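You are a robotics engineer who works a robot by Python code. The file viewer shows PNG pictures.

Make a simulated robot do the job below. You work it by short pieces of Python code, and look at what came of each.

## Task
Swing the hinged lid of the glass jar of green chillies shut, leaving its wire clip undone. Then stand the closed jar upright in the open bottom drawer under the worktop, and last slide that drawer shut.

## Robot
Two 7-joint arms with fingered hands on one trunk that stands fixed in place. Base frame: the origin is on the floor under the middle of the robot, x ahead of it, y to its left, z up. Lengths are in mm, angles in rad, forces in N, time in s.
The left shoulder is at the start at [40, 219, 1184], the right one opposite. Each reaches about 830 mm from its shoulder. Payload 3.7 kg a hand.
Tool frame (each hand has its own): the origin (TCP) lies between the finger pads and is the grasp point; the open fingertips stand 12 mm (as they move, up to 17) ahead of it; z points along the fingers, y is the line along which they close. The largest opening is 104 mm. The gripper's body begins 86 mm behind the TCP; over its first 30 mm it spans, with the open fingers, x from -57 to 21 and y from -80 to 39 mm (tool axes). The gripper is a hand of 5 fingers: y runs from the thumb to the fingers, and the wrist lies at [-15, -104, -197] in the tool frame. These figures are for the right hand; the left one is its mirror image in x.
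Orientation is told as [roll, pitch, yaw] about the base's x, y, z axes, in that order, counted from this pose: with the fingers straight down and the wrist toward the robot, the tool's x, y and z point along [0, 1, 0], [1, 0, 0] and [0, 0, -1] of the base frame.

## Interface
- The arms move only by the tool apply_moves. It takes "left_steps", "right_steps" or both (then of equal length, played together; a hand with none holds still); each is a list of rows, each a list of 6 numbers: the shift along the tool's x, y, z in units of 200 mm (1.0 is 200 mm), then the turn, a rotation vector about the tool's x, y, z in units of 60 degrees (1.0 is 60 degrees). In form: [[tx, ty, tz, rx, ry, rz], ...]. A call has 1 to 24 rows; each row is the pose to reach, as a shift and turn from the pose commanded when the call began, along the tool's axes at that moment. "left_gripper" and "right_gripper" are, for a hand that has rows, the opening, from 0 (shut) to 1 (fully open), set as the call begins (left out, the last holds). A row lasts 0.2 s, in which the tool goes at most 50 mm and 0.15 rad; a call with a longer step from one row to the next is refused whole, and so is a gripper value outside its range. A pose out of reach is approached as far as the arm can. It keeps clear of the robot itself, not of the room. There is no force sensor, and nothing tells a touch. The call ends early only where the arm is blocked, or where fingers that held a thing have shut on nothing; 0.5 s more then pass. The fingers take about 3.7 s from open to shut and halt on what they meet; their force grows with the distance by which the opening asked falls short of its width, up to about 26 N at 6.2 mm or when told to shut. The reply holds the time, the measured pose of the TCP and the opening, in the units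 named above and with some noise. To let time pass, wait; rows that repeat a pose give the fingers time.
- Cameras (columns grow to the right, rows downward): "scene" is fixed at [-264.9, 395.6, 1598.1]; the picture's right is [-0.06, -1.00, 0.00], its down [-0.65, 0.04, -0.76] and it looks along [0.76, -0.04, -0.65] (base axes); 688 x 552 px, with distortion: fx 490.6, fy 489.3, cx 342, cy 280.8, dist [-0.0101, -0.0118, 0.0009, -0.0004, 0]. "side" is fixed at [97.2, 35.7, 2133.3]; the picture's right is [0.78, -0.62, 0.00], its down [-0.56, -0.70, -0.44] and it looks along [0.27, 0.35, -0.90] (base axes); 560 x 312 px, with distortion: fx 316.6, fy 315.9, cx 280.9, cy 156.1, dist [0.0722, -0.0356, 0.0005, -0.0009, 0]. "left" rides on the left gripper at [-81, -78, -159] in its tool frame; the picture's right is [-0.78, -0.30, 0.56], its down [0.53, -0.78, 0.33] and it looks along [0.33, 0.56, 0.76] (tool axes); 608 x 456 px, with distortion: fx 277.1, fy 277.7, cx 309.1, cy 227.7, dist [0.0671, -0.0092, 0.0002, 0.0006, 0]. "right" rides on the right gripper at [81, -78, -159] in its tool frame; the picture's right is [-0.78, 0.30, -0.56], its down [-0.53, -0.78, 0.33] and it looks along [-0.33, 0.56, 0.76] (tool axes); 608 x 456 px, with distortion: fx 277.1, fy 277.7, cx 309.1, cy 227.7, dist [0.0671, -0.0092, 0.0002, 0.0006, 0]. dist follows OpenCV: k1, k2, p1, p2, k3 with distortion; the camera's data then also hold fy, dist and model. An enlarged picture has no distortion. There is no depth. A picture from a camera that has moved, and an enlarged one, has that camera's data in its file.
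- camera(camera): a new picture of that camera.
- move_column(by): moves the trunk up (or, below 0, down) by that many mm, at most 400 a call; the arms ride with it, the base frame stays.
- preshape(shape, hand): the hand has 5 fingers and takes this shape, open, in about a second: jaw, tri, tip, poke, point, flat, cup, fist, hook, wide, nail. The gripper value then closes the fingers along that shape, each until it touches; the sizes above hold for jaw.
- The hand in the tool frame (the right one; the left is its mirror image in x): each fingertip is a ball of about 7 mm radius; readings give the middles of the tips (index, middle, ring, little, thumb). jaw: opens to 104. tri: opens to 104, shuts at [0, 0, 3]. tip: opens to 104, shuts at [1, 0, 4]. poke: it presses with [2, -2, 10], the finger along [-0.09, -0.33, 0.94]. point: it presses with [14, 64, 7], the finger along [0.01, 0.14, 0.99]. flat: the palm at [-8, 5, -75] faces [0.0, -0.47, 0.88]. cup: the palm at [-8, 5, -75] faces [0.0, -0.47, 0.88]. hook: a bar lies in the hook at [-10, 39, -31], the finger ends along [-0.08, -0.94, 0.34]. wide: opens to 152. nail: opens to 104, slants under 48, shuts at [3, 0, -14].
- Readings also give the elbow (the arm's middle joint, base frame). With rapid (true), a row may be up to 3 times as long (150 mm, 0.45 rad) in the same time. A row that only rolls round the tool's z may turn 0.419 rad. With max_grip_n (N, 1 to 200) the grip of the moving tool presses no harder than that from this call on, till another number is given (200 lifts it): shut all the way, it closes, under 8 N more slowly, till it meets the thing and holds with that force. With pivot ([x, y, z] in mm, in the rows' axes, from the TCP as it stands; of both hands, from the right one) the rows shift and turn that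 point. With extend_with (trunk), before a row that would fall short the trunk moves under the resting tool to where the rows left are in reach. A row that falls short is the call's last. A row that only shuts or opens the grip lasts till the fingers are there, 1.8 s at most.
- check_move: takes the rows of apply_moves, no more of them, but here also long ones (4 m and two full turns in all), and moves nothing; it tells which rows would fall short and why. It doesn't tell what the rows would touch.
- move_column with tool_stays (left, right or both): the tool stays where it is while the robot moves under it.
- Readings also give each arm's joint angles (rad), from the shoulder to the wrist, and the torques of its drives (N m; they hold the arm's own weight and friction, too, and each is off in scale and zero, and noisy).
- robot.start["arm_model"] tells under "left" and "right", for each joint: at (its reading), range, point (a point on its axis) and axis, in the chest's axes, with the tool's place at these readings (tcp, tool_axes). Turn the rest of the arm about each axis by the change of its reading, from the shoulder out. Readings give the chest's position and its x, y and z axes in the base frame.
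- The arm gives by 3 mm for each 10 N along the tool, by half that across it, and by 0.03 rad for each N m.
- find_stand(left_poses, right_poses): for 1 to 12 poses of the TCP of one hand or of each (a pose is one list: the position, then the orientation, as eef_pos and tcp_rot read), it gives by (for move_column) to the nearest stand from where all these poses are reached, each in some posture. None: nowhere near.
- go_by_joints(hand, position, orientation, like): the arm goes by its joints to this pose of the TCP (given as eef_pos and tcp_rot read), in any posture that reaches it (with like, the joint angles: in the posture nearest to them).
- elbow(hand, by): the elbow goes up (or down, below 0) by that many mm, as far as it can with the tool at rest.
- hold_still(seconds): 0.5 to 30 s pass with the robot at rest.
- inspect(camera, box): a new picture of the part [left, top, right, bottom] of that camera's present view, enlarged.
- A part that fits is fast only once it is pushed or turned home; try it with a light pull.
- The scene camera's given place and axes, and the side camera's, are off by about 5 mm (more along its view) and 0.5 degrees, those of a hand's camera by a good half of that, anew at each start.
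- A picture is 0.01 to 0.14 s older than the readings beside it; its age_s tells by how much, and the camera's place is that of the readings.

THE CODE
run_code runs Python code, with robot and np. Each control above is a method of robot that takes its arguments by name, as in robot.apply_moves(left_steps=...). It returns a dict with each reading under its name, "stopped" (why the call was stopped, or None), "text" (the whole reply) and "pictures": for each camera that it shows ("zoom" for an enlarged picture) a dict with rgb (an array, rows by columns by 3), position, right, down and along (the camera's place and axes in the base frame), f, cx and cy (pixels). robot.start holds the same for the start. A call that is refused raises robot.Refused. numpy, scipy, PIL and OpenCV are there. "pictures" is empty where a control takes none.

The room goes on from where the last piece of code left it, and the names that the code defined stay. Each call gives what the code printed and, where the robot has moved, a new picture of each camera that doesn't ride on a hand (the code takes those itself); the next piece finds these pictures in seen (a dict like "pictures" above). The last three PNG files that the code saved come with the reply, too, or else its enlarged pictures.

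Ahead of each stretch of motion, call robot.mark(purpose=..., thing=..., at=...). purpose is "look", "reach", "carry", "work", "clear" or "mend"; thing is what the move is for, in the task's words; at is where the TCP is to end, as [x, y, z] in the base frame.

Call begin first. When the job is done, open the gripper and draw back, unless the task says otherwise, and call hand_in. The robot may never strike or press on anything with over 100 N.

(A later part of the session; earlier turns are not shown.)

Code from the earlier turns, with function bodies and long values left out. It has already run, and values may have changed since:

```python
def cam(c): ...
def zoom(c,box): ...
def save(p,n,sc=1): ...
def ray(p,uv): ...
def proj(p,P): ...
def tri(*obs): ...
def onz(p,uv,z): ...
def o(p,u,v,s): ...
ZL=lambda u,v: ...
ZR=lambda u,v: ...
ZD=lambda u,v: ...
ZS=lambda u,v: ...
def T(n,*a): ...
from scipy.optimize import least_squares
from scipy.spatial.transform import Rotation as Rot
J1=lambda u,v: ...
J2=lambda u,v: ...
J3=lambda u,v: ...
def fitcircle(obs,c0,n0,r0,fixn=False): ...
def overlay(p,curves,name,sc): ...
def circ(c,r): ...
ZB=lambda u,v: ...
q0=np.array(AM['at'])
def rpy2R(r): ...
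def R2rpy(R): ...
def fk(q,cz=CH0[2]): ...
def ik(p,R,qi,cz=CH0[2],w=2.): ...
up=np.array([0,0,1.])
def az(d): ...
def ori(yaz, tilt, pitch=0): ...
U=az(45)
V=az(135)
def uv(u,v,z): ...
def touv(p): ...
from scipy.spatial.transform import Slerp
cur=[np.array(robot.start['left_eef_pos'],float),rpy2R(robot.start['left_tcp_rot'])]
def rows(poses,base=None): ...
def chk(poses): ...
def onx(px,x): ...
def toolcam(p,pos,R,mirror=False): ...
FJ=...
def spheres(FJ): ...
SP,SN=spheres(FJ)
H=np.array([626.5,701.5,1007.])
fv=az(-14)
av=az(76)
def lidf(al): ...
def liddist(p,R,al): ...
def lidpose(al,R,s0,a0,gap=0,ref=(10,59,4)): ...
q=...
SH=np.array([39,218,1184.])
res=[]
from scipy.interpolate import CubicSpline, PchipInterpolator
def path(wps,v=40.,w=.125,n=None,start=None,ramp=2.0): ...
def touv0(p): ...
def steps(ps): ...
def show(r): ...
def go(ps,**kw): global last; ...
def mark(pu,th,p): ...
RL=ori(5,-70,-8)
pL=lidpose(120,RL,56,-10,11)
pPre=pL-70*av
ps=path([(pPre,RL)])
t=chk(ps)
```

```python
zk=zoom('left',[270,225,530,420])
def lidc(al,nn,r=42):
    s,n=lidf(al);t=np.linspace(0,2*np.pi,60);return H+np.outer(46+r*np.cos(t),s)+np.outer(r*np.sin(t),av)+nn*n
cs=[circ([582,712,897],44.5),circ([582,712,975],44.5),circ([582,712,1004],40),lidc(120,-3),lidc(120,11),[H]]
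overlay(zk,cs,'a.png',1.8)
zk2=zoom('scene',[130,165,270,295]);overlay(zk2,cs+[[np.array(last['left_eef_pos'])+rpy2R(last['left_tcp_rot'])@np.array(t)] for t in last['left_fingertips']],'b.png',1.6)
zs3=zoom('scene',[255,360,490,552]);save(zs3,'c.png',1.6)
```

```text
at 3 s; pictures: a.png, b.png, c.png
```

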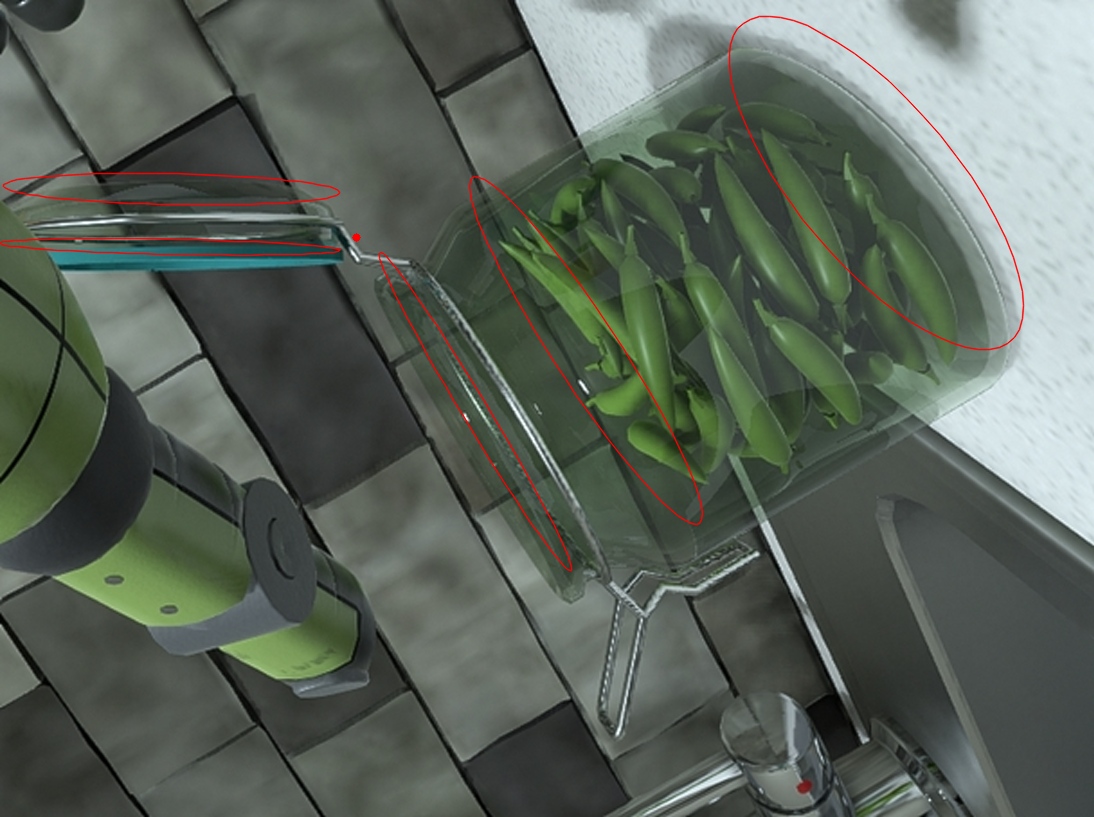

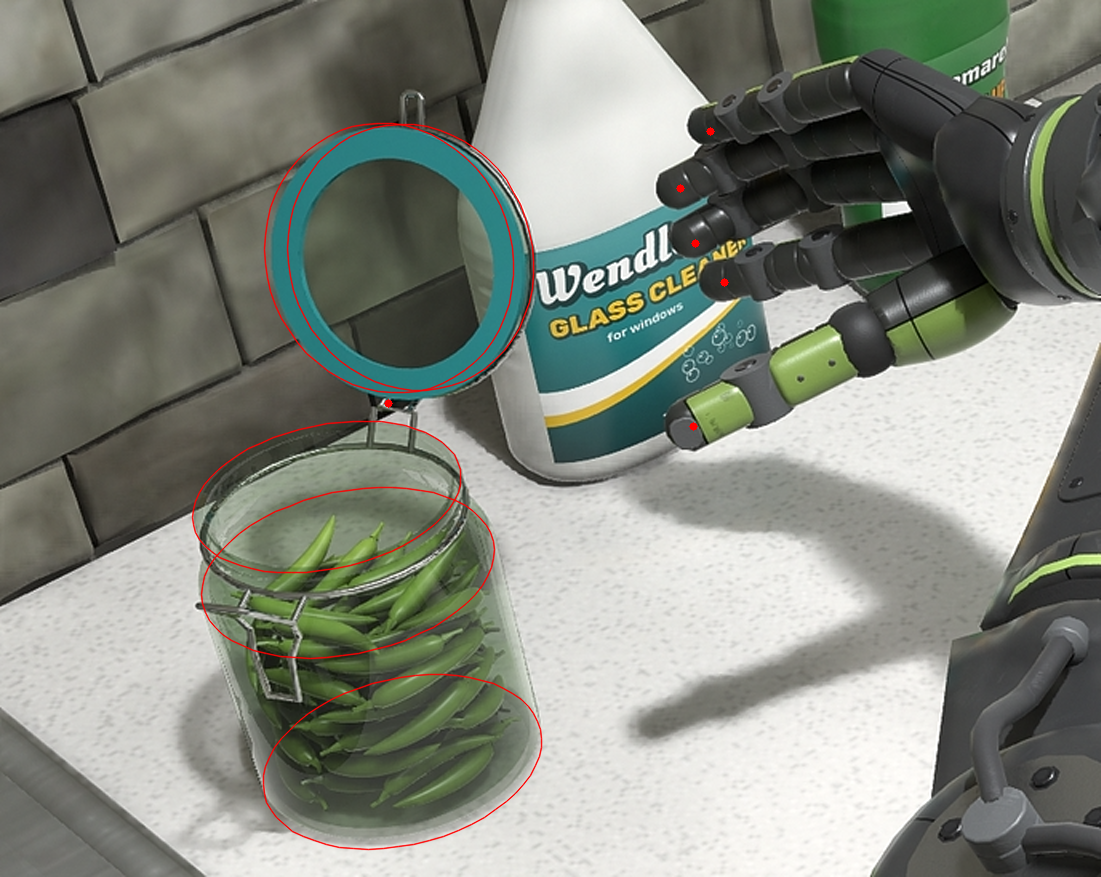

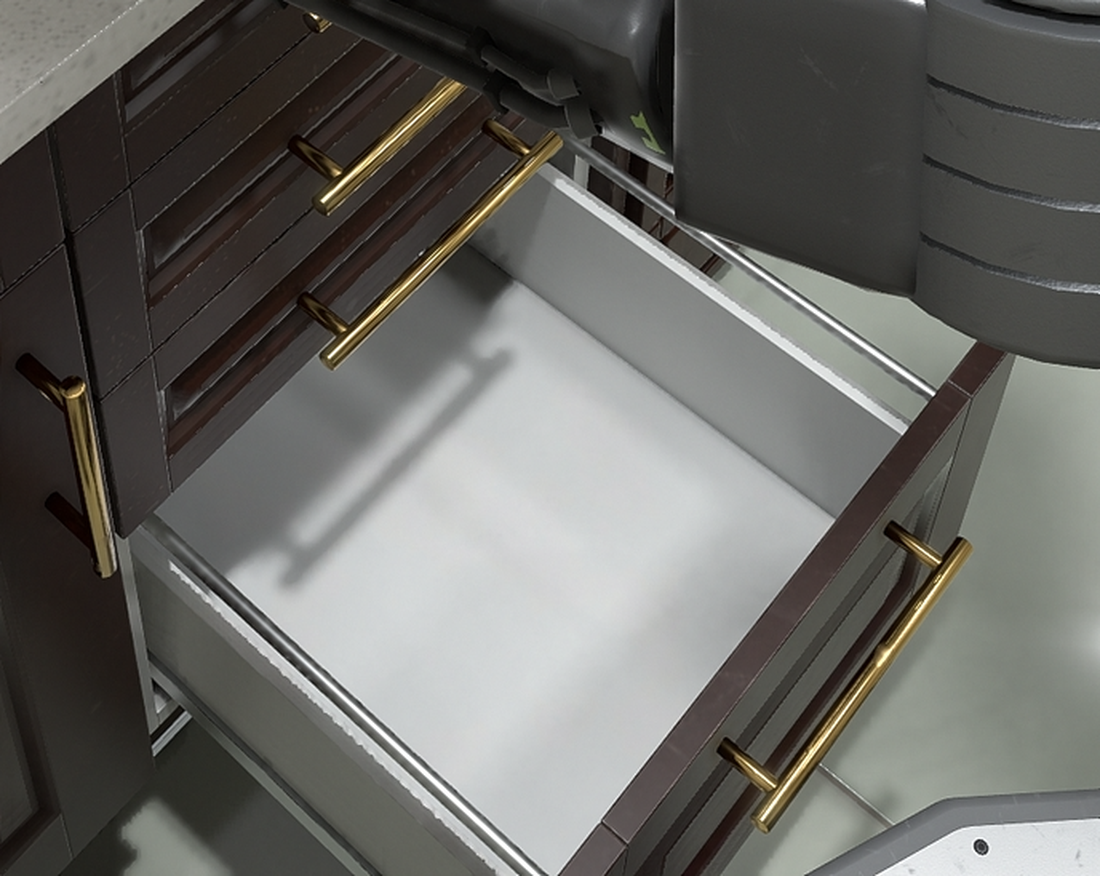

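```python
H=np.array([623,702,1009.5]);JC=np.array([578,712.5,0])
cur[0]=cur[0]+np.array([1.5,-2.5,.8])
pL=lidpose(120,RL,56,-10,10)
ps=path([(pL,RL)],v=22);print(steps(ps),[liddist(p,R,120)[0] for p,R in ps])
def lidor(al):
    A=[0,15,30,50,70,90,105,120]
    return ori(np.interp(al,A,[42,38,33,27,21,14,9,5]),np.interp(al,A,[-10,-18,-28,-40,-50,-60,-66,-70]),np.interp(al,A,[2,2,2,2,1,-2,-5,-8]))
def lidway(al): return lidpose(al,lidor(al),np.interp(al,[0,50,90,120],[66,62,57,56]),np.interp(al,[0,60,120],[4,-3,-10])),lidor(al)
sw=[(lidpose(120,RL,56,-10,5),RL)]+[lidway(a) for a in [118,111,103,95,87,79,71,64,60]]
for (p,R),a in zip(sw,[120,118,111,103,95,87,79,71,64,60]): print(a,p.round(),liddist(p,R,a),(p+R@[0,-59,3]).round())
t=chk(ps+sw);print(t)
if t.startswith('every'):
    mark('reach','hinged lid of the glass jar of green chillies',pL)
    r=go(ps)
    if r['stopped'] is None:
        mark('work','hinged lid of the glass jar of green chillies',sw[-1][0]);print(steps(sw))
        r=go(sw)
    L2=cam('left');save(L2,'a.png',1.6)
    save(zoom('side',[240,65,330,150]),'b.png',2);save(zoom('scene',[125,160,265,295]),'c.png',1.5)
```

```text
(6, np.float64(18.0), 0.0) [np.float64(39.4), np.float64(29.2), np.float64(19.5), np.float64(15.1), np.float64(11.4), np.float64(10.0)]
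120 [ 617.  666. 1042.] (np.float64(4.9), 'r1.4', array([ 78., -28.,  11.]), array([ 0.29, -0.26,  0.92])) [ 559.  664. 1049.]
118 [ 611.  667. 1046.] (np.float64(-0.2), 'r1.2', array([ 80., -25.,  11.]), array([ 0.09, -0.07,  0.99])) [ 553.  664. 1053.]
111 [ 605.  668. 1052.] (np.float64(-0.1), 'r1.2', array([ 81., -23.,  11.]), array([ 0.12, -0.08,  0.99])) [ 546.  663. 1057.]
103 [ 597.  668. 1057.] (np.float64(-0.0), 'r1.2', array([ 82., -22.,  11.]), array([ 0.14, -0.08,  0.99])) [ 538.  661. 1061.]
95 [ 589.  668. 1061.] (np.float64(0.0), 'r0.0', array([74., -2., 11.]), array([0., 0., 1.])) [ 531.  658. 1062.]
87 [ 582.  669. 1063.] (np.float64(-0.2), 'r0.0', array([75., -0., 11.]), array([0., 0., 1.])) [ 524.  656. 1063.]
79 [ 575.  669. 1065.] (np.float64(-0.0), 'm0.0', array([58., -5., 11.]), array([0., 0., 1.])) [ 518.  653. 1063.]
71 [ 568.  669. 1065.] (np.float64(0.0), 'm0.0', array([59., -4., 11.]), array([0., 0., 1.])) [ 512.  650. 1063.]
64 [ 562.  669. 1066.] (np.float64(0.0), 'm0.0', array([60., -3., 11.]), array([0., 0., 1.])) [ 507.  648. 1062.]
60 [ 558.  670. 1065.] (np.float64(-0.0), 'm0.0', array([61., -3., 11.]), array([0., 0., 1.])) [ 503.  648. 1062.]
every row is in reach
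left fingertips at the last pose, as now bent (base frame): [[611.0, 691.0, 1062.0], [606.0, 703.0, 1074.0], [603.0, 711.0, 1088.0], [601.0, 707.0, 1112.0], [502.0, 646.0, 1064.0]]
stopped None t 5.4
  left_eef_pos [620.2, 662.7, 1038.9]
  left_tcp_rot [1.221, 0.14, 0.088]
  left_gripper_width 103.7
  left_fingertips [[-5.7, 58.6, 2.5], [10.2, 58.6, 4.1], [28.1, 60.8, -0.2], [42.3, 57.1, -18.8], [0.7, -59.5, 1.8]]
  left_joint angles [1.199, 0.85, -0.958, 0.922, 0.084, -1.08, -0.232]
  left_joint torques [16.17, 4.24, 5.06, 2.69, -0.81, 0.22, 0.08]
  left_elbow [251.9, 446.0, 1111.7]
  chest position [2.6, 2.5, 1183.5]
  err [-2.  -2.2  0.4] [-0.001  0.     0.001]
(10, np.float64(9.6), 0.088)
stopped None t 7.7
  left_eef_pos [556.1, 668.7, 1068.1]
  left_tcp_rot [0.786, -0.023, 0.414]
  left_gripper_width 103.9
  left_fingertips [[-5.7, 58.6, 2.5], [10.2, 58.6, 4.1], [27.2, 59.6, -0.2], [42.3, 57.1, -18.8], [0.7, -59.5, 1.8]]
  left_joint angles [1.213, 0.946, -0.742, 1.051, 0.246, -1.388, 0.012]
  left_joint torques [14.34, 4.44, 4.7, 3.23, -0.89, 0.44, 0.1]
  left_elbow [228.3, 467.8, 1130.0]
  chest position [2.3, 2.7, 1183.5]
  err [-2.1 -1.   2.8] [-0.001  0.003 -0.005]
at 8 s; pictures: scene, side, a.png, b.png, c.png
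```

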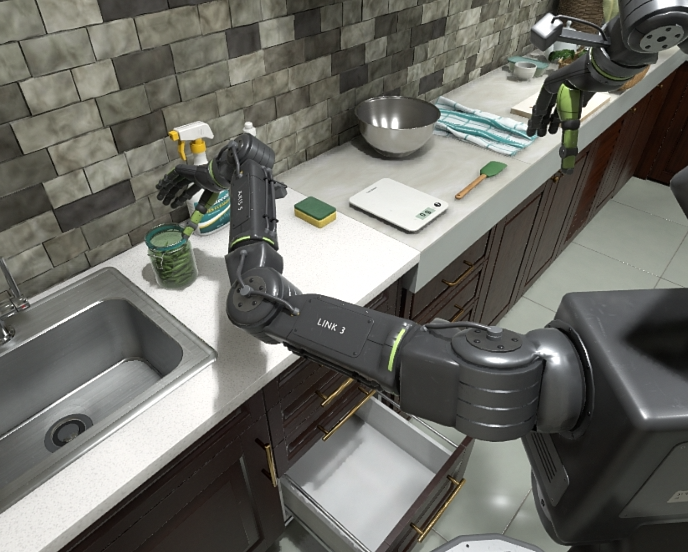

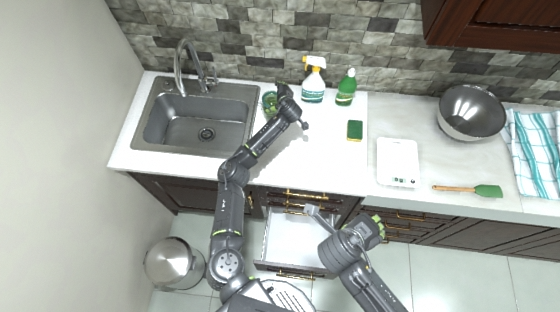

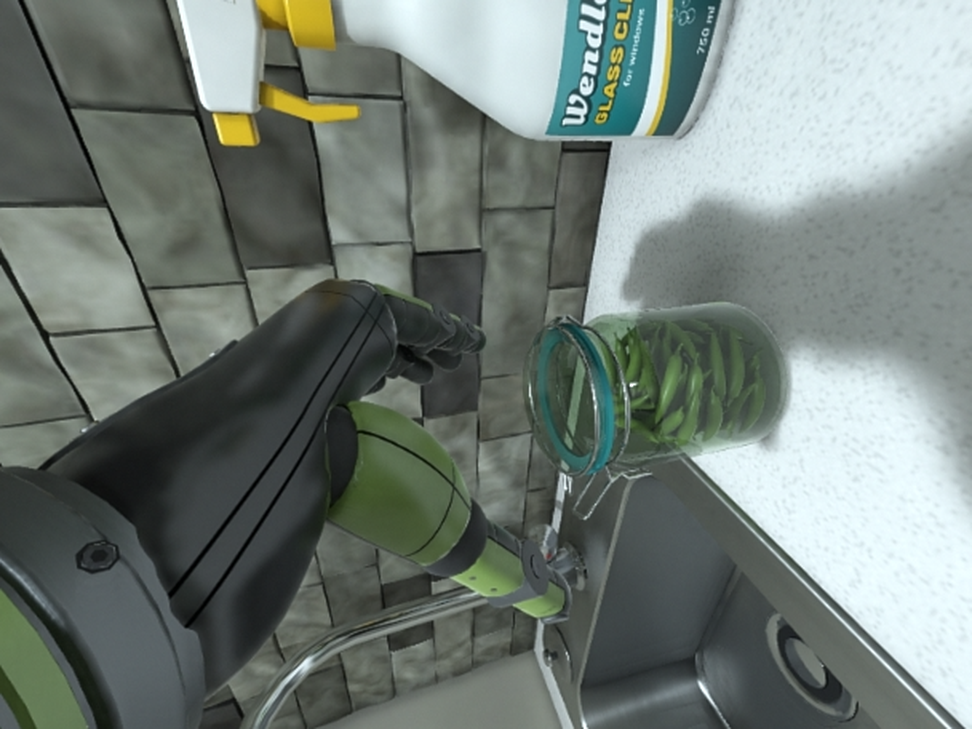

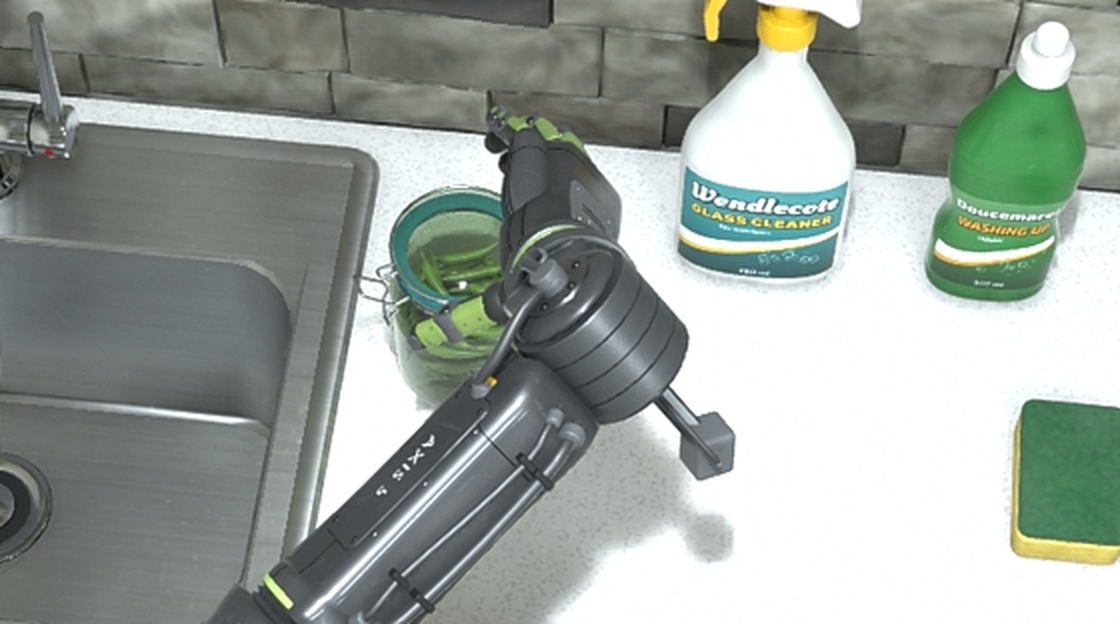

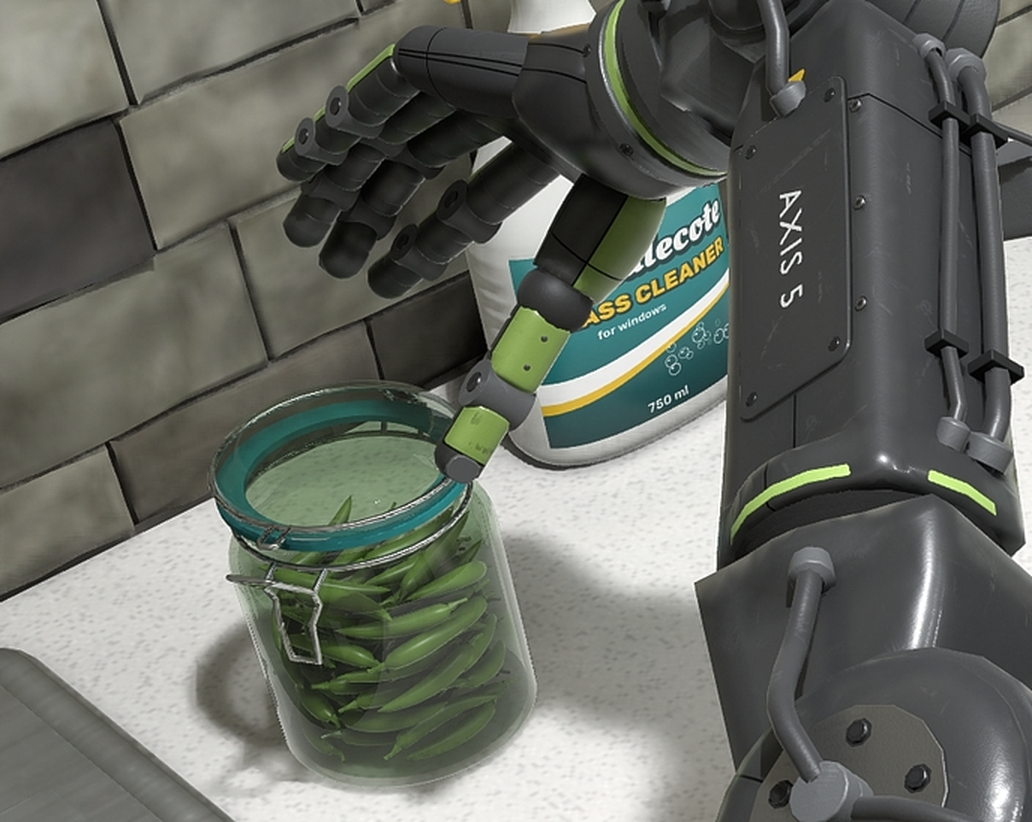

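```python
zk3=zoom('left',[315,180,505,335]);save(zk3,'a.png',1.8)
cs=[circ([*JC[:2],900],42),circ([*JC[:2],940],44),circ([*JC[:2],982],44),circ([*JC[:2],997.5],40),lidc(0,-3,42.7),lidc(0,5.5,43),[H]]
overlay(zk3,cs,'b.png',1.8)
zd3=zoom('side',[240,175,380,295]);save(zd3,'c.png',2.2)
```

```text
at 8 s; pictures: a.png, b.png, c.png
```

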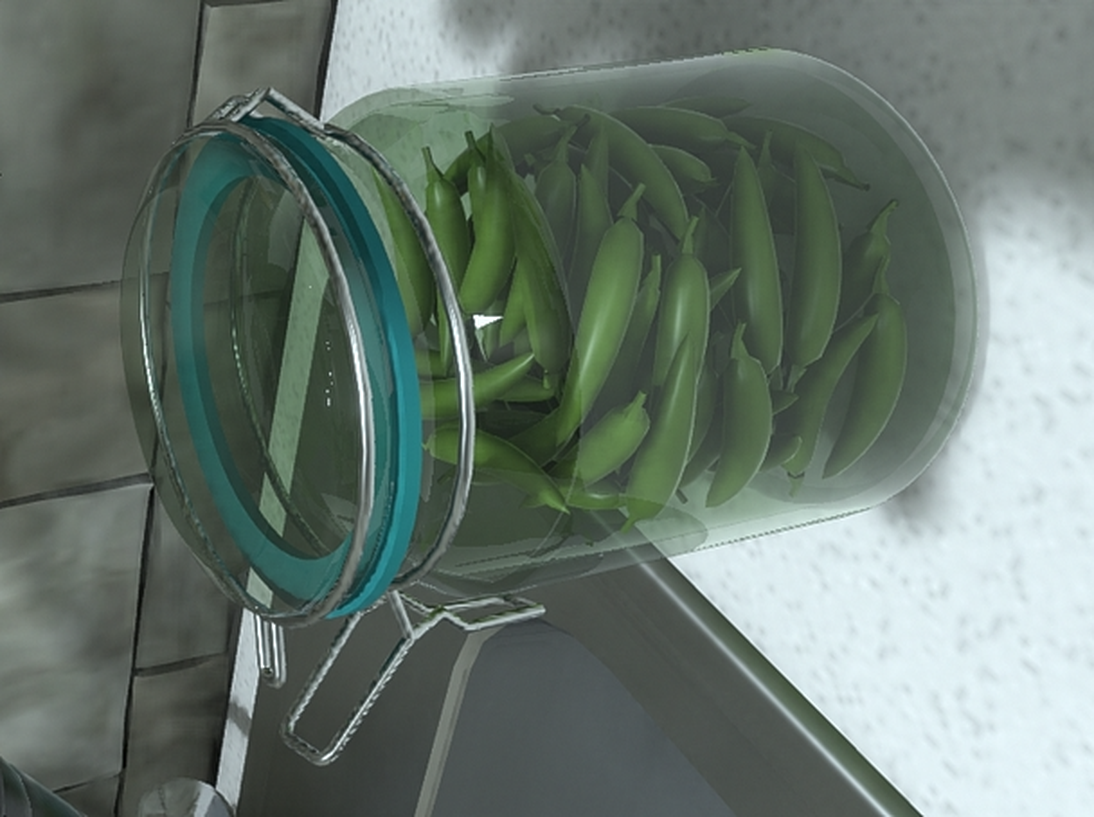

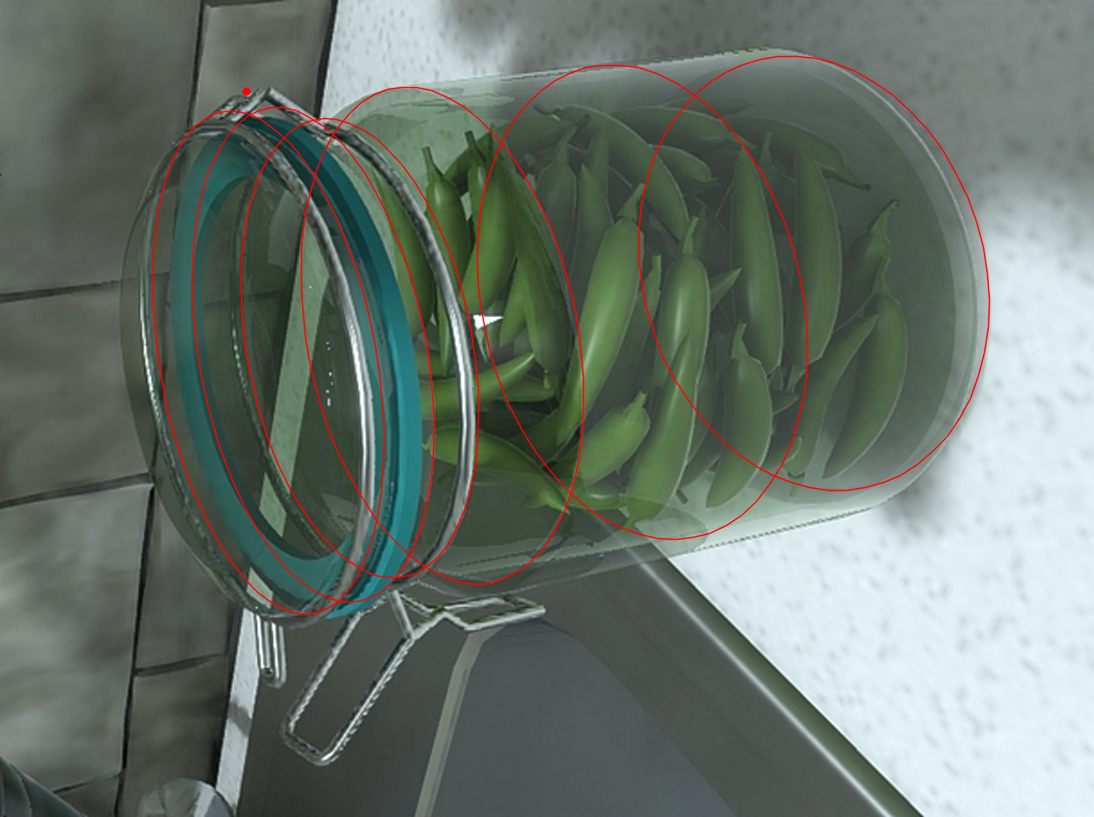

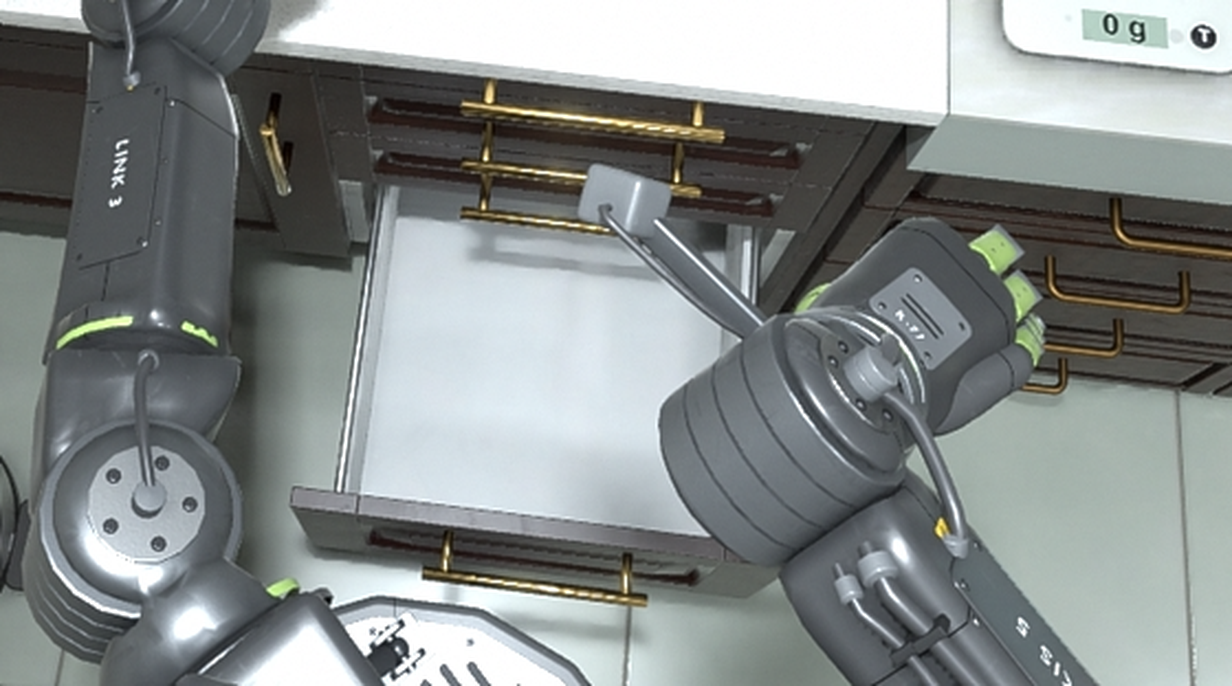

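```python
K3=lambda u,v:o(zk3,u,v,1.8);K1=lambda u,v:o(zk,u,v,1.8);S3=lambda u,v:o(zs3,u,v,1.6);D3=lambda u,v:o(zd3,u,v,2.2)
def fitc2(obs,c0,r,free=True,fr=False):
    def f(x):
        c=x[:3];n=np.array([x[3],x[4],1.]) if free else up;n=n/np.linalg.norm(n);e=[]
        for p,uv_ in obs:
            O,d=ray(p,uv_);X=O+d*((c-O)@n)/(d@n);e.append(np.linalg.norm(X-c)-(x[5] if fr else r))
        return e
    s=least_squares(f,[*c0,0,0,r]);return s.x[:3].round(1),np.degrees(s.x[3:5]).round(1),s.x[5].round(1),np.abs(s.fun).max().round(2)
print('lid wire',fitc2([K3(365,450),K3(352,330),K3(313,222),K3(265,155),K3(348,580),K3(143,300),K3(152,390),K3(180,490),K3(220,570),K3(152,200),K3(300,620)],[578,712,1017],43))
nw3=[K3(466,420),K3(456,320),K3(425,235),K3(380,170),K3(455,515),K3(425,570),K3(234,300),K3(245,400),K3(275,490)]
print('neck wire',fitc2(nw3,[578,712,997],40))
print('neck wire 2 views',fitc2(nw3+[K1(470,335),K1(520,420),K1(570,505),K1(595,555),K1(440,292),K1(470,395),K1(540,505)],[578,712,997],40,False,True))
def uline(obs,axis='u'):
    A=[];b=[]
    for p,uv_ in obs:
        O,d=ray(p,uv_);O=touv0(O);d=touv0(d);i=[1,2] if axis=='u' else [0,2]
        n=np.array([d[i[1]],-d[i[0]]]);n/=np.linalg.norm(n);A.append(n);b.append(n@O[i])
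    A=np.array(A);x=np.linalg.lstsq(A,b,rcond=None)[0];return x.round(1),(A@x-b).round(1)
print('floor right',uline([S3(515,280),S3(830,515),ZL(797,242),ZL(500,192),ZR(487,473),ZR(421,230),D3(724,250)]))
print('floor left',uline([ZR(85,610),ZR(30,310)]),'(one cam)')
print('rail right',uline([S3(620,178),S3(930,393),ZL(840,186),ZL(500,139),ZR(524,470),ZR(455,225),D3(757,250)]))
print('rail left',uline([S3(200,570),S3(530,865),ZL(753,609),ZL(400,470),ZR(33,645),ZR(2,440),D3(340,488),D3(379,200)]))
print('wall right top inner',uline([S3(545,178),S3(900,435),ZL(812,206),ZL(480,153),ZR(506,468),ZR(424,216),D3(741,235)]))
print('front top inner',uline([S3(603,823),S3(975,345),ZL(751,668),ZL(858,126),ZR(572,454),ZR(0,655),D3(293,487),D3(700,536)],'v'))
print('front top outer',uline([S3(628,845),S3(1000,357),ZL(779,678),ZL(886,129),ZR(577,470),ZR(0,684),D3(290,503),D3(720,558)],'v'))
print('h3',uline([S3(327,360),S3(556,140),ZL(436,387),ZL(491,179),ZR(88,293),ZR(383,240),D3(461,213)],'v'))
print('h0',uline([S3(762,824),S3(963,545),ZL(873,537),ZL(917,290),ZR(182,665),ZR(451,560),D3(423,574),D3(647,600)],'v'))
for z in [140,150,160,170,180]: print(z,touv(onz(*ZR(85,610),z)),touv(onz(*ZR(30,310),z)),touv(onz(*ZR(487,473),z)),touv(onz(*ZL(797,242),z)),touv(onz(*ZL(722,578),z)))
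print('upper front bottom-left',touv(tri(S3(124,538),D3(366,181))[0]))
```

```text
lid wire (array([ 577. ,  718.3, 1015.5]), array([-0.4,  0.1]), np.float64(43.0), np.float64(0.48))
neck wire (array([576.2, 718.6, 996.5]), array([ 0.6, -0.8]), np.float64(40.0), np.float64(0.33))
neck wire 2 views (array([578. , 713.4, 999.3]), array([0.3, 0. ]), np.float64(40.5), np.float64(3.34))
floor right (array([-281.8,  171.7]), array([-0.3, -1.5,  0.1,  6.3, -5.2, -2.7,  3.3]))
floor left (array([ -91.2, 1456.4]), array([-0.,  0.])) (one cam)
rail right (array([-288.7,  362. ]), array([-0.3, -1.5,  0.3,  4.7, -3.5, -0.5,  0.7]))
rail left (array([ 85.5, 363.5]), array([ 0.7, -3. ,  2.1,  4.1, -2.8, -5.6,  1.8,  2.5]))
wall right top inner (array([-275.2,  327.7]), array([-0.5,  0.8, -0.9,  0.5, -6.8,  7.7, -0.8]))
front top inner (array([321.2, 449.3]), array([-0.4,  0.8, -1.8,  1.9,  0.6, -0.6, -0.6,  0. ]))
front top outer (array([304.4, 458.4]), array([-0.7,  1. , -0.3,  2.4,  0.4, -3.6,  1.3, -0.5]))
h3 (array([561.3, 525.3]), array([ 1. , -0.1,  0.3,  2.6, -2.5, -2.5,  1.3]))
h0 (array([266.3, 421.9]), array([ 0.1,  1.5, -0.2,  1.5, -0.9, -0.6, -1.5,  0. ]))
140 [341.  79. 140.] [659.  79. 140.] [ 341. -292.  140.] [ 334. -290.  140.] [336.  80. 140.]
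150 [341.  78. 150.] [656.  77. 150.] [ 341. -290.  150.] [ 335. -288.  150.] [336.  80. 150.]
160 [341.  77. 160.] [653.  76. 160.] [ 340. -289.  160.] [ 335. -285.  160.] [336.  79. 160.]
170 [340.  75. 170.] [650.  75. 170.] [ 340. -287.  170.] [ 335. -282.  170.] [337.  79. 170.]
180 [340.  74. 180.] [648.  73. 180.] [ 340. -286.  180.] [ 336. -280.  180.] [337.  79. 180.]
upper front bottom-left [633. 104. 374.]
at 8 s; pictures: none, as the robot has not moved
```

```python
JC=np.array([578,714.,0])
RG_=ori(90,67,0);pG=np.array([578,714,951.])
mark('reach','closed glass jar of green chillies',pG)
r=robot.preshape(shape='wide',hand='left');last=r;show(r)
pm,Rm=np.array(r['left_eef_pos']),rpy2R(r['left_tcp_rot'])
zw1=zoom('left',[170,130,400,440]);save(zw1,'a.png',1.8)
zw2=zoom('scene',[130,135,270,270]);save(zw2,'b.png',1.6)
```

```text
stopped None t 8.9
  left_eef_pos [556.2, 668.7, 1068.3]
  left_tcp_rot [0.788, -0.026, 0.413]
  left_gripper_width 151.0
  left_fingertips [[-6.3, 82.1, -13.3], [11.6, 82.4, -12.8], [28.2, 78.7, -12.9], [44.5, 75.2, -33.6], [-0.4, -83.3, -15.2]]
  left_joint angles [1.213, 0.946, -0.744, 1.051, 0.244, -1.388, 0.01]
  left_joint torques [14.49, 4.02, 4.83, 3.19, -0.79, 0.56, 0.13]
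  left_elbow [227.6, 467.0, 1130.7]
  chest position [2.4, 2.7, 1183.5]
  err [-2. -1.  3.] [ 0.002  0.001 -0.006]
at 9 s; pictures: scene, side, a.png, b.png
```

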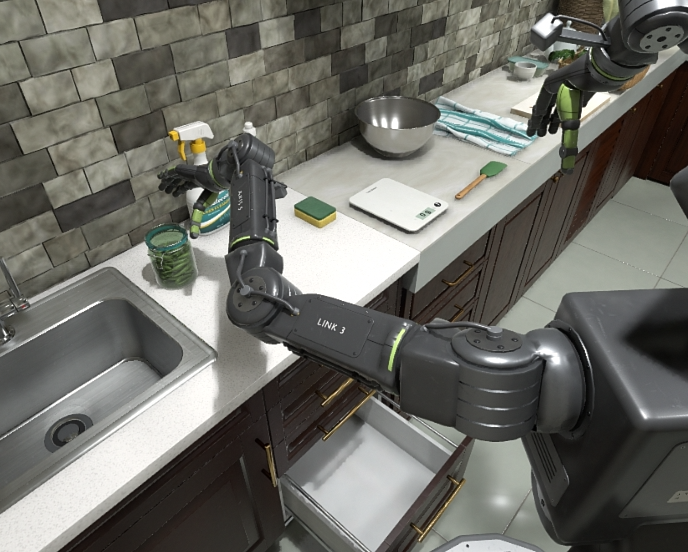

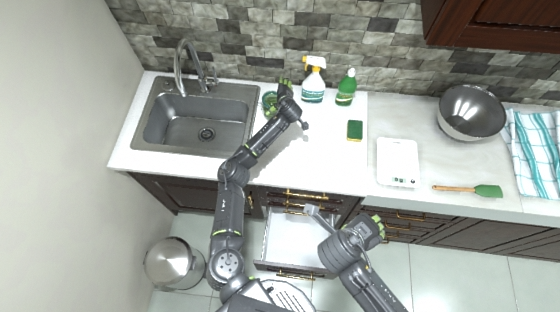

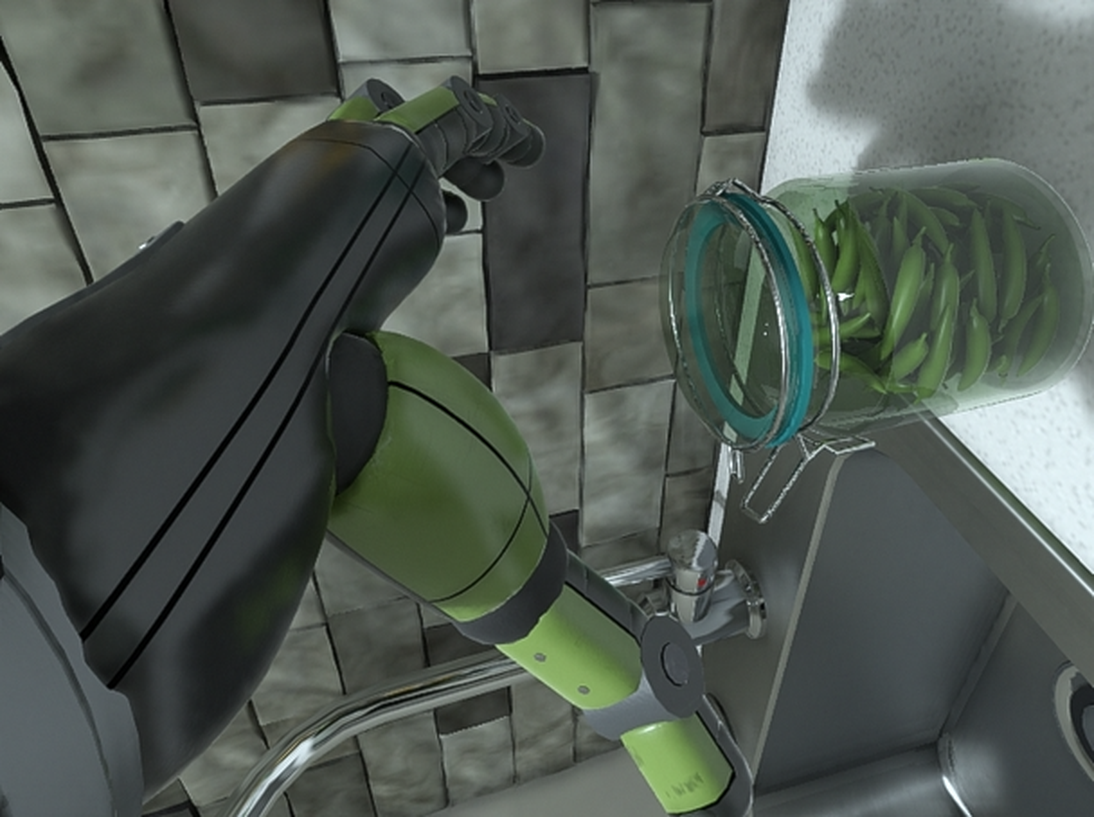

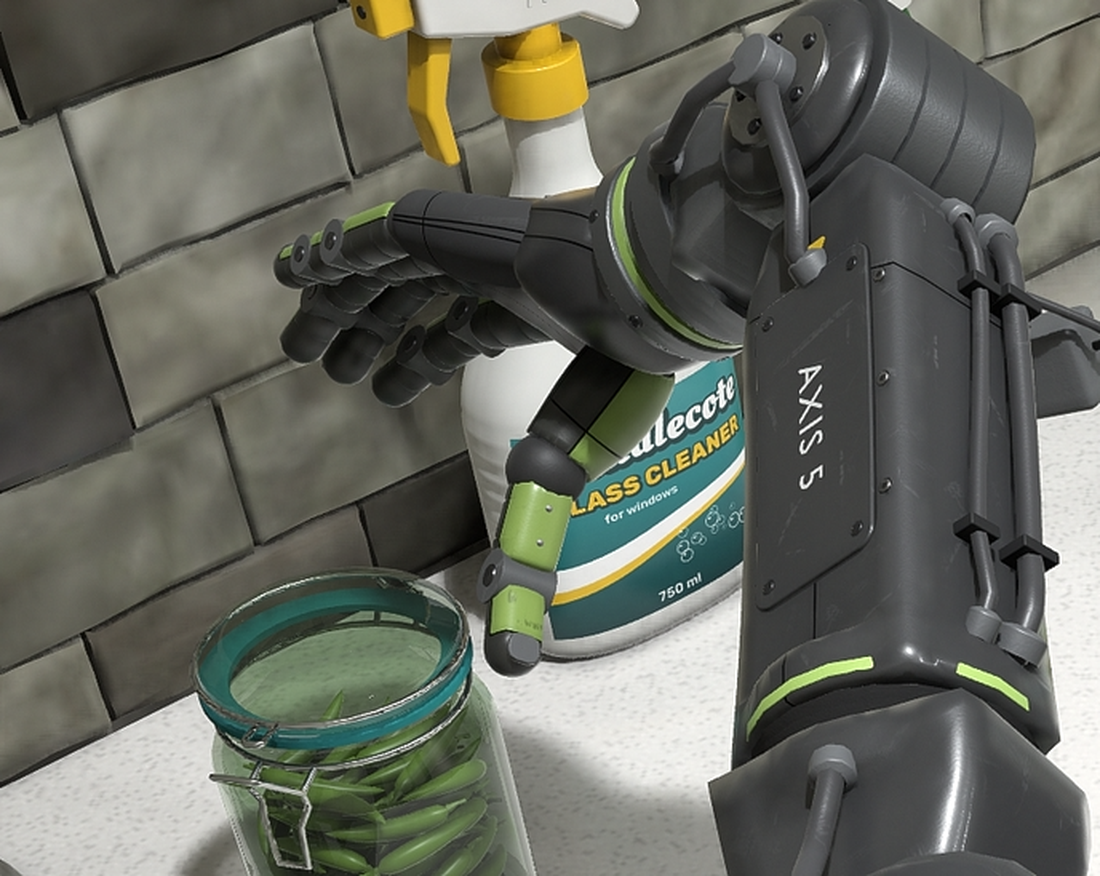

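```python
c1=toolcam(zw1,pm,Rm);c2=toolcam(zw2,pm,Rm)
for n,a,b in [('tIP',(645,690),(518,578)),('tMCP',(505,585),(545,462)),('itip',(520,142),(396,386)),('iDIP',(495,135),(428,355)),('iPIP',(455,120),(478,325))]:
    print(n,tri(o(c1,*a,1.8),o(c2,b[0]+4,b[1]+2,1.6)))
print('bail near',tri(K1(617,735),K3(325,760)),'far',tri(K1(603,718),K3(285,737)),'lever',tri(K1(757,553),K3(542,612)))
FJjaw=FJ
FW={'i':[[-6,82,-13,7],[-6,76,-28,8],[-8,60,-50,9],[-12,24,-78,12]],'m':[[11,82,-13,7],[11,76,-28,8],[10,62,-50,9],[7,26,-77,12]],
    'r':[[28,79,-13,7],[28,72,-28,8],[27,57,-49,9],[26,22,-79,12]],'l':[[44,75,-34,7],[45,63,-45,8],[46,42,-60,9],[47,5,-85,12]],
    't':[[0,-83,-15,7],[-1,-69,-32,9],[-5,-48,-58,11],[-7,-37,-75,16],[-9,-26,-91,16]]}
SPW,SNW=spheres(FW)
SPW=np.vstack([SPW,[[15,-50,-125,38],[15,-104,-197,55],[-85,-84,-168,22]]]);SNW=SNW+['flange','wrist','cam']
CLIP=np.array([JC-fv*r_+av*a+up*z for r_,z in [(67,1016),(60,1008),(50,997),(47,985),(52,968)] for a in [-9,0,9]])
def jardist(p,R):
    X=SPW[:,:3]@R.T+p;r_=np.hypot(*(X[:,:2]-JC[:2]).T)
    d=np.hypot(np.maximum(r_-44.5,0),np.maximum(X[:,2]-1024,0))-SPW[:,3]
    dc=np.linalg.norm(X[:,None]-CLIP[None],axis=2).min(1)-SPW[:,3];dz=X[:,2]-SPW[:,3]-903
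    return [(int(a.min()),SNW[a.argmin()]) for a in (d,dc,dz)]
cur[0]=cur[0]+np.array([-1.5,-.5,2.])
RGr=ori(90,67,0);pG=np.array([579,714,951.])
sl=Slerp([0,1],Rot.from_matrix([cur[1],RGr]));print(np.degrees(Rot.from_matrix(cur[1].T@RGr).magnitude()))
pPG=pG-42*az(0)+14*up
ps=path([(np.array([527,697,1040.]),sl(.55).as_matrix()),(np.array([524,711,990.]),sl(.88).as_matrix()),(pPG,RGr)],v=30,w=.135)
q=np.array(last['left_joint angles'])
for p,R in ps+path([(pG,RGr)],v=15,start=ps[-1]):
    q,e=ik(p,R,q);print(p.round(),jardist(p,R),q.round(2),fk(q)[2][3].round())
print(steps(ps),chk(ps))
for ya,u_,v_ in [(30,520,-200),(40,540,-200),(45,560,-190),(30,460,-200)]:
    R=ori(ya,67,0);p=uv(u_,v_,221)
    print(ya,touv(p+R@[15,-104,-197]),np.linalg.norm(p+R@[15,-104,-197]-[39,218,763]).round(),robot.find_stand(left_poses=[[*map(float,p),*map(float,R2rpy(R))]])['text'])
```

```text
tIP (array([  0.3, -64.6, -29.2]), [0.1, 0.1])
tMCP (array([  3.8, -44.7, -57. ]), [0.4, 0.4])
itip (array([ -5.9,  79.7, -16.2]), [2.0, 2.0])
iDIP (array([ -6.1,  73.1, -31.3]), [0.6, 0.6])
iPIP (array([ -8.4,  62.9, -51.4]), [0.8, 0.8])
bail near (array([ 510.8,  723.2, 1013.2]), [0.1, 0.1]) far (array([ 513.5,  737.7, 1013.3]), [0.2, 0.2]) lever (array([526.5, 721.7, 966.1]), [0.2, 0.2])
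123.30099515470529
[ 556.  670. 1067.] [(47, 'i0.0'), (108, 't0.0'), (164, 't0.0')] [ 1.22  0.94 -0.73  1.01  0.25 -1.36  0.03] [ 230.  466. 1130.]
[ 552.  673. 1067.] [(50, 'i0.0'), (106, 't0.0'), (160, 't0.0')] [ 1.19  0.96 -0.69  1.04  0.28 -1.35  0.1 ] [ 222.  472. 1128.]
[ 548.  677. 1065.] [(54, 'i0.0'), (103, 't0.0'), (155, 't0.0')] [ 1.15  1.   -0.64  1.07  0.32 -1.34  0.19] [ 211.  479. 1125.]
[ 544.  680. 1063.] [(57, 'i0.0'), (101, 't0.0'), (149, 't0.0')] [ 1.1   1.04 -0.58  1.11  0.36 -1.31  0.29] [ 199.  485. 1122.]
[ 540.  684. 1060.] [(59, 'i0.0'), (99, 't0.0'), (143, 't0.0')] [ 1.04  1.07 -0.52  1.14  0.41 -1.28  0.4 ] [ 186.  492. 1118.]
[ 537.  687. 1057.] [(59, 'i0.0'), (92, 'r0.0'), (137, 't0.0')] [ 0.97  1.11 -0.46  1.17  0.45 -1.24  0.51] [ 172.  498. 1115.]
[ 534.  690. 1053.] [(58, 'i0.0'), (83, 'r0.0'), (132, 't0.0')] [ 0.89  1.14 -0.4   1.2   0.5  -1.19  0.63] [ 158.  504. 1111.]
[ 531.  693. 1049.] [(54, 'r0.0'), (75, 'r0.0'), (126, 't0.0')] [ 0.79  1.18 -0.33  1.23  0.54 -1.14  0.75] [ 143.  509. 1108.]
[ 529.  695. 1044.] [(50, 'm0.0'), (66, 'r0.0'), (121, 't0.0')] [ 0.68  1.21 -0.26  1.26  0.58 -1.08  0.88] [ 128.  513. 1105.]
[ 527.  697. 1039.] [(45, 'm0.0'), (59, 'r0.0'), (116, 't0.0')] [ 0.56  1.23 -0.17  1.29  0.6  -1.01  1.02] [ 113.  516. 1102.]
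[ 525.  700. 1032.] [(41, 'm0.0'), (51, 'r0.2'), (110, 't0.0')] [ 0.42  1.23 -0.07  1.31  0.61 -0.94  1.15] [ 101.  517. 1095.]
[ 523.  703. 1024.] [(36, 'i0.0'), (44, 'r0.6'), (103, 't0.0')] [ 0.3   1.2   0.05  1.32  0.59 -0.87  1.26] [  91.  514. 1082.]
[ 523.  706. 1013.] [(33, 'i0.0'), (40, 'r1.4'), (95, 't0.0')] [ 0.22  1.14  0.16  1.32  0.55 -0.81  1.35] [  86.  508. 1063.]
[ 523.  709. 1002.] [(35, 'i0.0'), (36, 'i1.6'), (86, 't0.0')] [ 0.17  1.07  0.24  1.32  0.5  -0.76  1.43] [  83.  499. 1042.]
[524. 711. 991.] [(41, 'i0.0'), (31, 'i2.2'), (74, 'l0.0')] [ 0.16  0.99  0.3   1.31  0.45 -0.7   1.5 ] [  85.  487. 1021.]
[529. 713. 979.] [(44, 'i0.0'), (28, 'i2.4'), (51, 'l0.0')] [ 0.18  0.9   0.35  1.27  0.39 -0.63  1.57] [  92.  472. 1000.]
[535. 714. 968.] [(45, 'i0.0'), (29, 'i2.6'), (33, 'l0.0')] [ 0.21  0.84  0.37  1.23  0.35 -0.57  1.61] [101. 459. 986.]
[537. 714. 965.] [(44, 't1.0'), (30, 'i2.6'), (27, 'l0.0')] [ 0.23  0.82  0.38  1.22  0.34 -0.55  1.63] [105. 454. 982.]
[540. 714. 964.] [(42, 't1.2'), (27, 'i2.6'), (26, 'l0.0')] [ 0.24  0.81  0.37  1.2   0.33 -0.55  1.62] [108. 454. 982.]
[551. 714. 960.] [(34, 't1.4'), (20, 'i2.8'), (23, 'l0.0')] [ 0.29  0.8   0.34  1.15  0.32 -0.53  1.62] [119. 451. 984.]
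[565. 714. 956.] [(24, 't1.8'), (13, 'i3.0'), (18, 'l0.0')] [ 0.36  0.79  0.3   1.08  0.3  -0.5   1.6 ] [135. 448. 987.]
[576. 714. 952.] [(15, 'i2.6'), (7, 'i3.0'), (14, 'l0.0')] [ 0.42  0.78  0.27  1.03  0.28 -0.48  1.59] [146. 445. 990.]
[579. 714. 951.] [(12, 'i2.8'), (6, 'i3.0'), (13, 'l0.0')] [ 0.43  0.78  0.26  1.01  0.28 -0.47  1.59] [150. 444. 991.]
(18, np.float64(13.2), 0.135) every row is in reach
left fingertips at the last pose, as now bent (base frame): [[528.0, 796.0, 975.0], [521.0, 796.0, 960.0], [514.0, 793.0, 944.0], [488.0, 789.0, 937.0], [524.0, 631.0, 971.0]]
30 [468.   8. 284.] 570.0 by: None
40 [453.  -4. 284.] 566.0 by: None
45 [456.  -3. 284.] 567.0 by: None
30 [408.   8. 284.] 543.0 by: -400.0
at 9 s; pictures: scene, side
```

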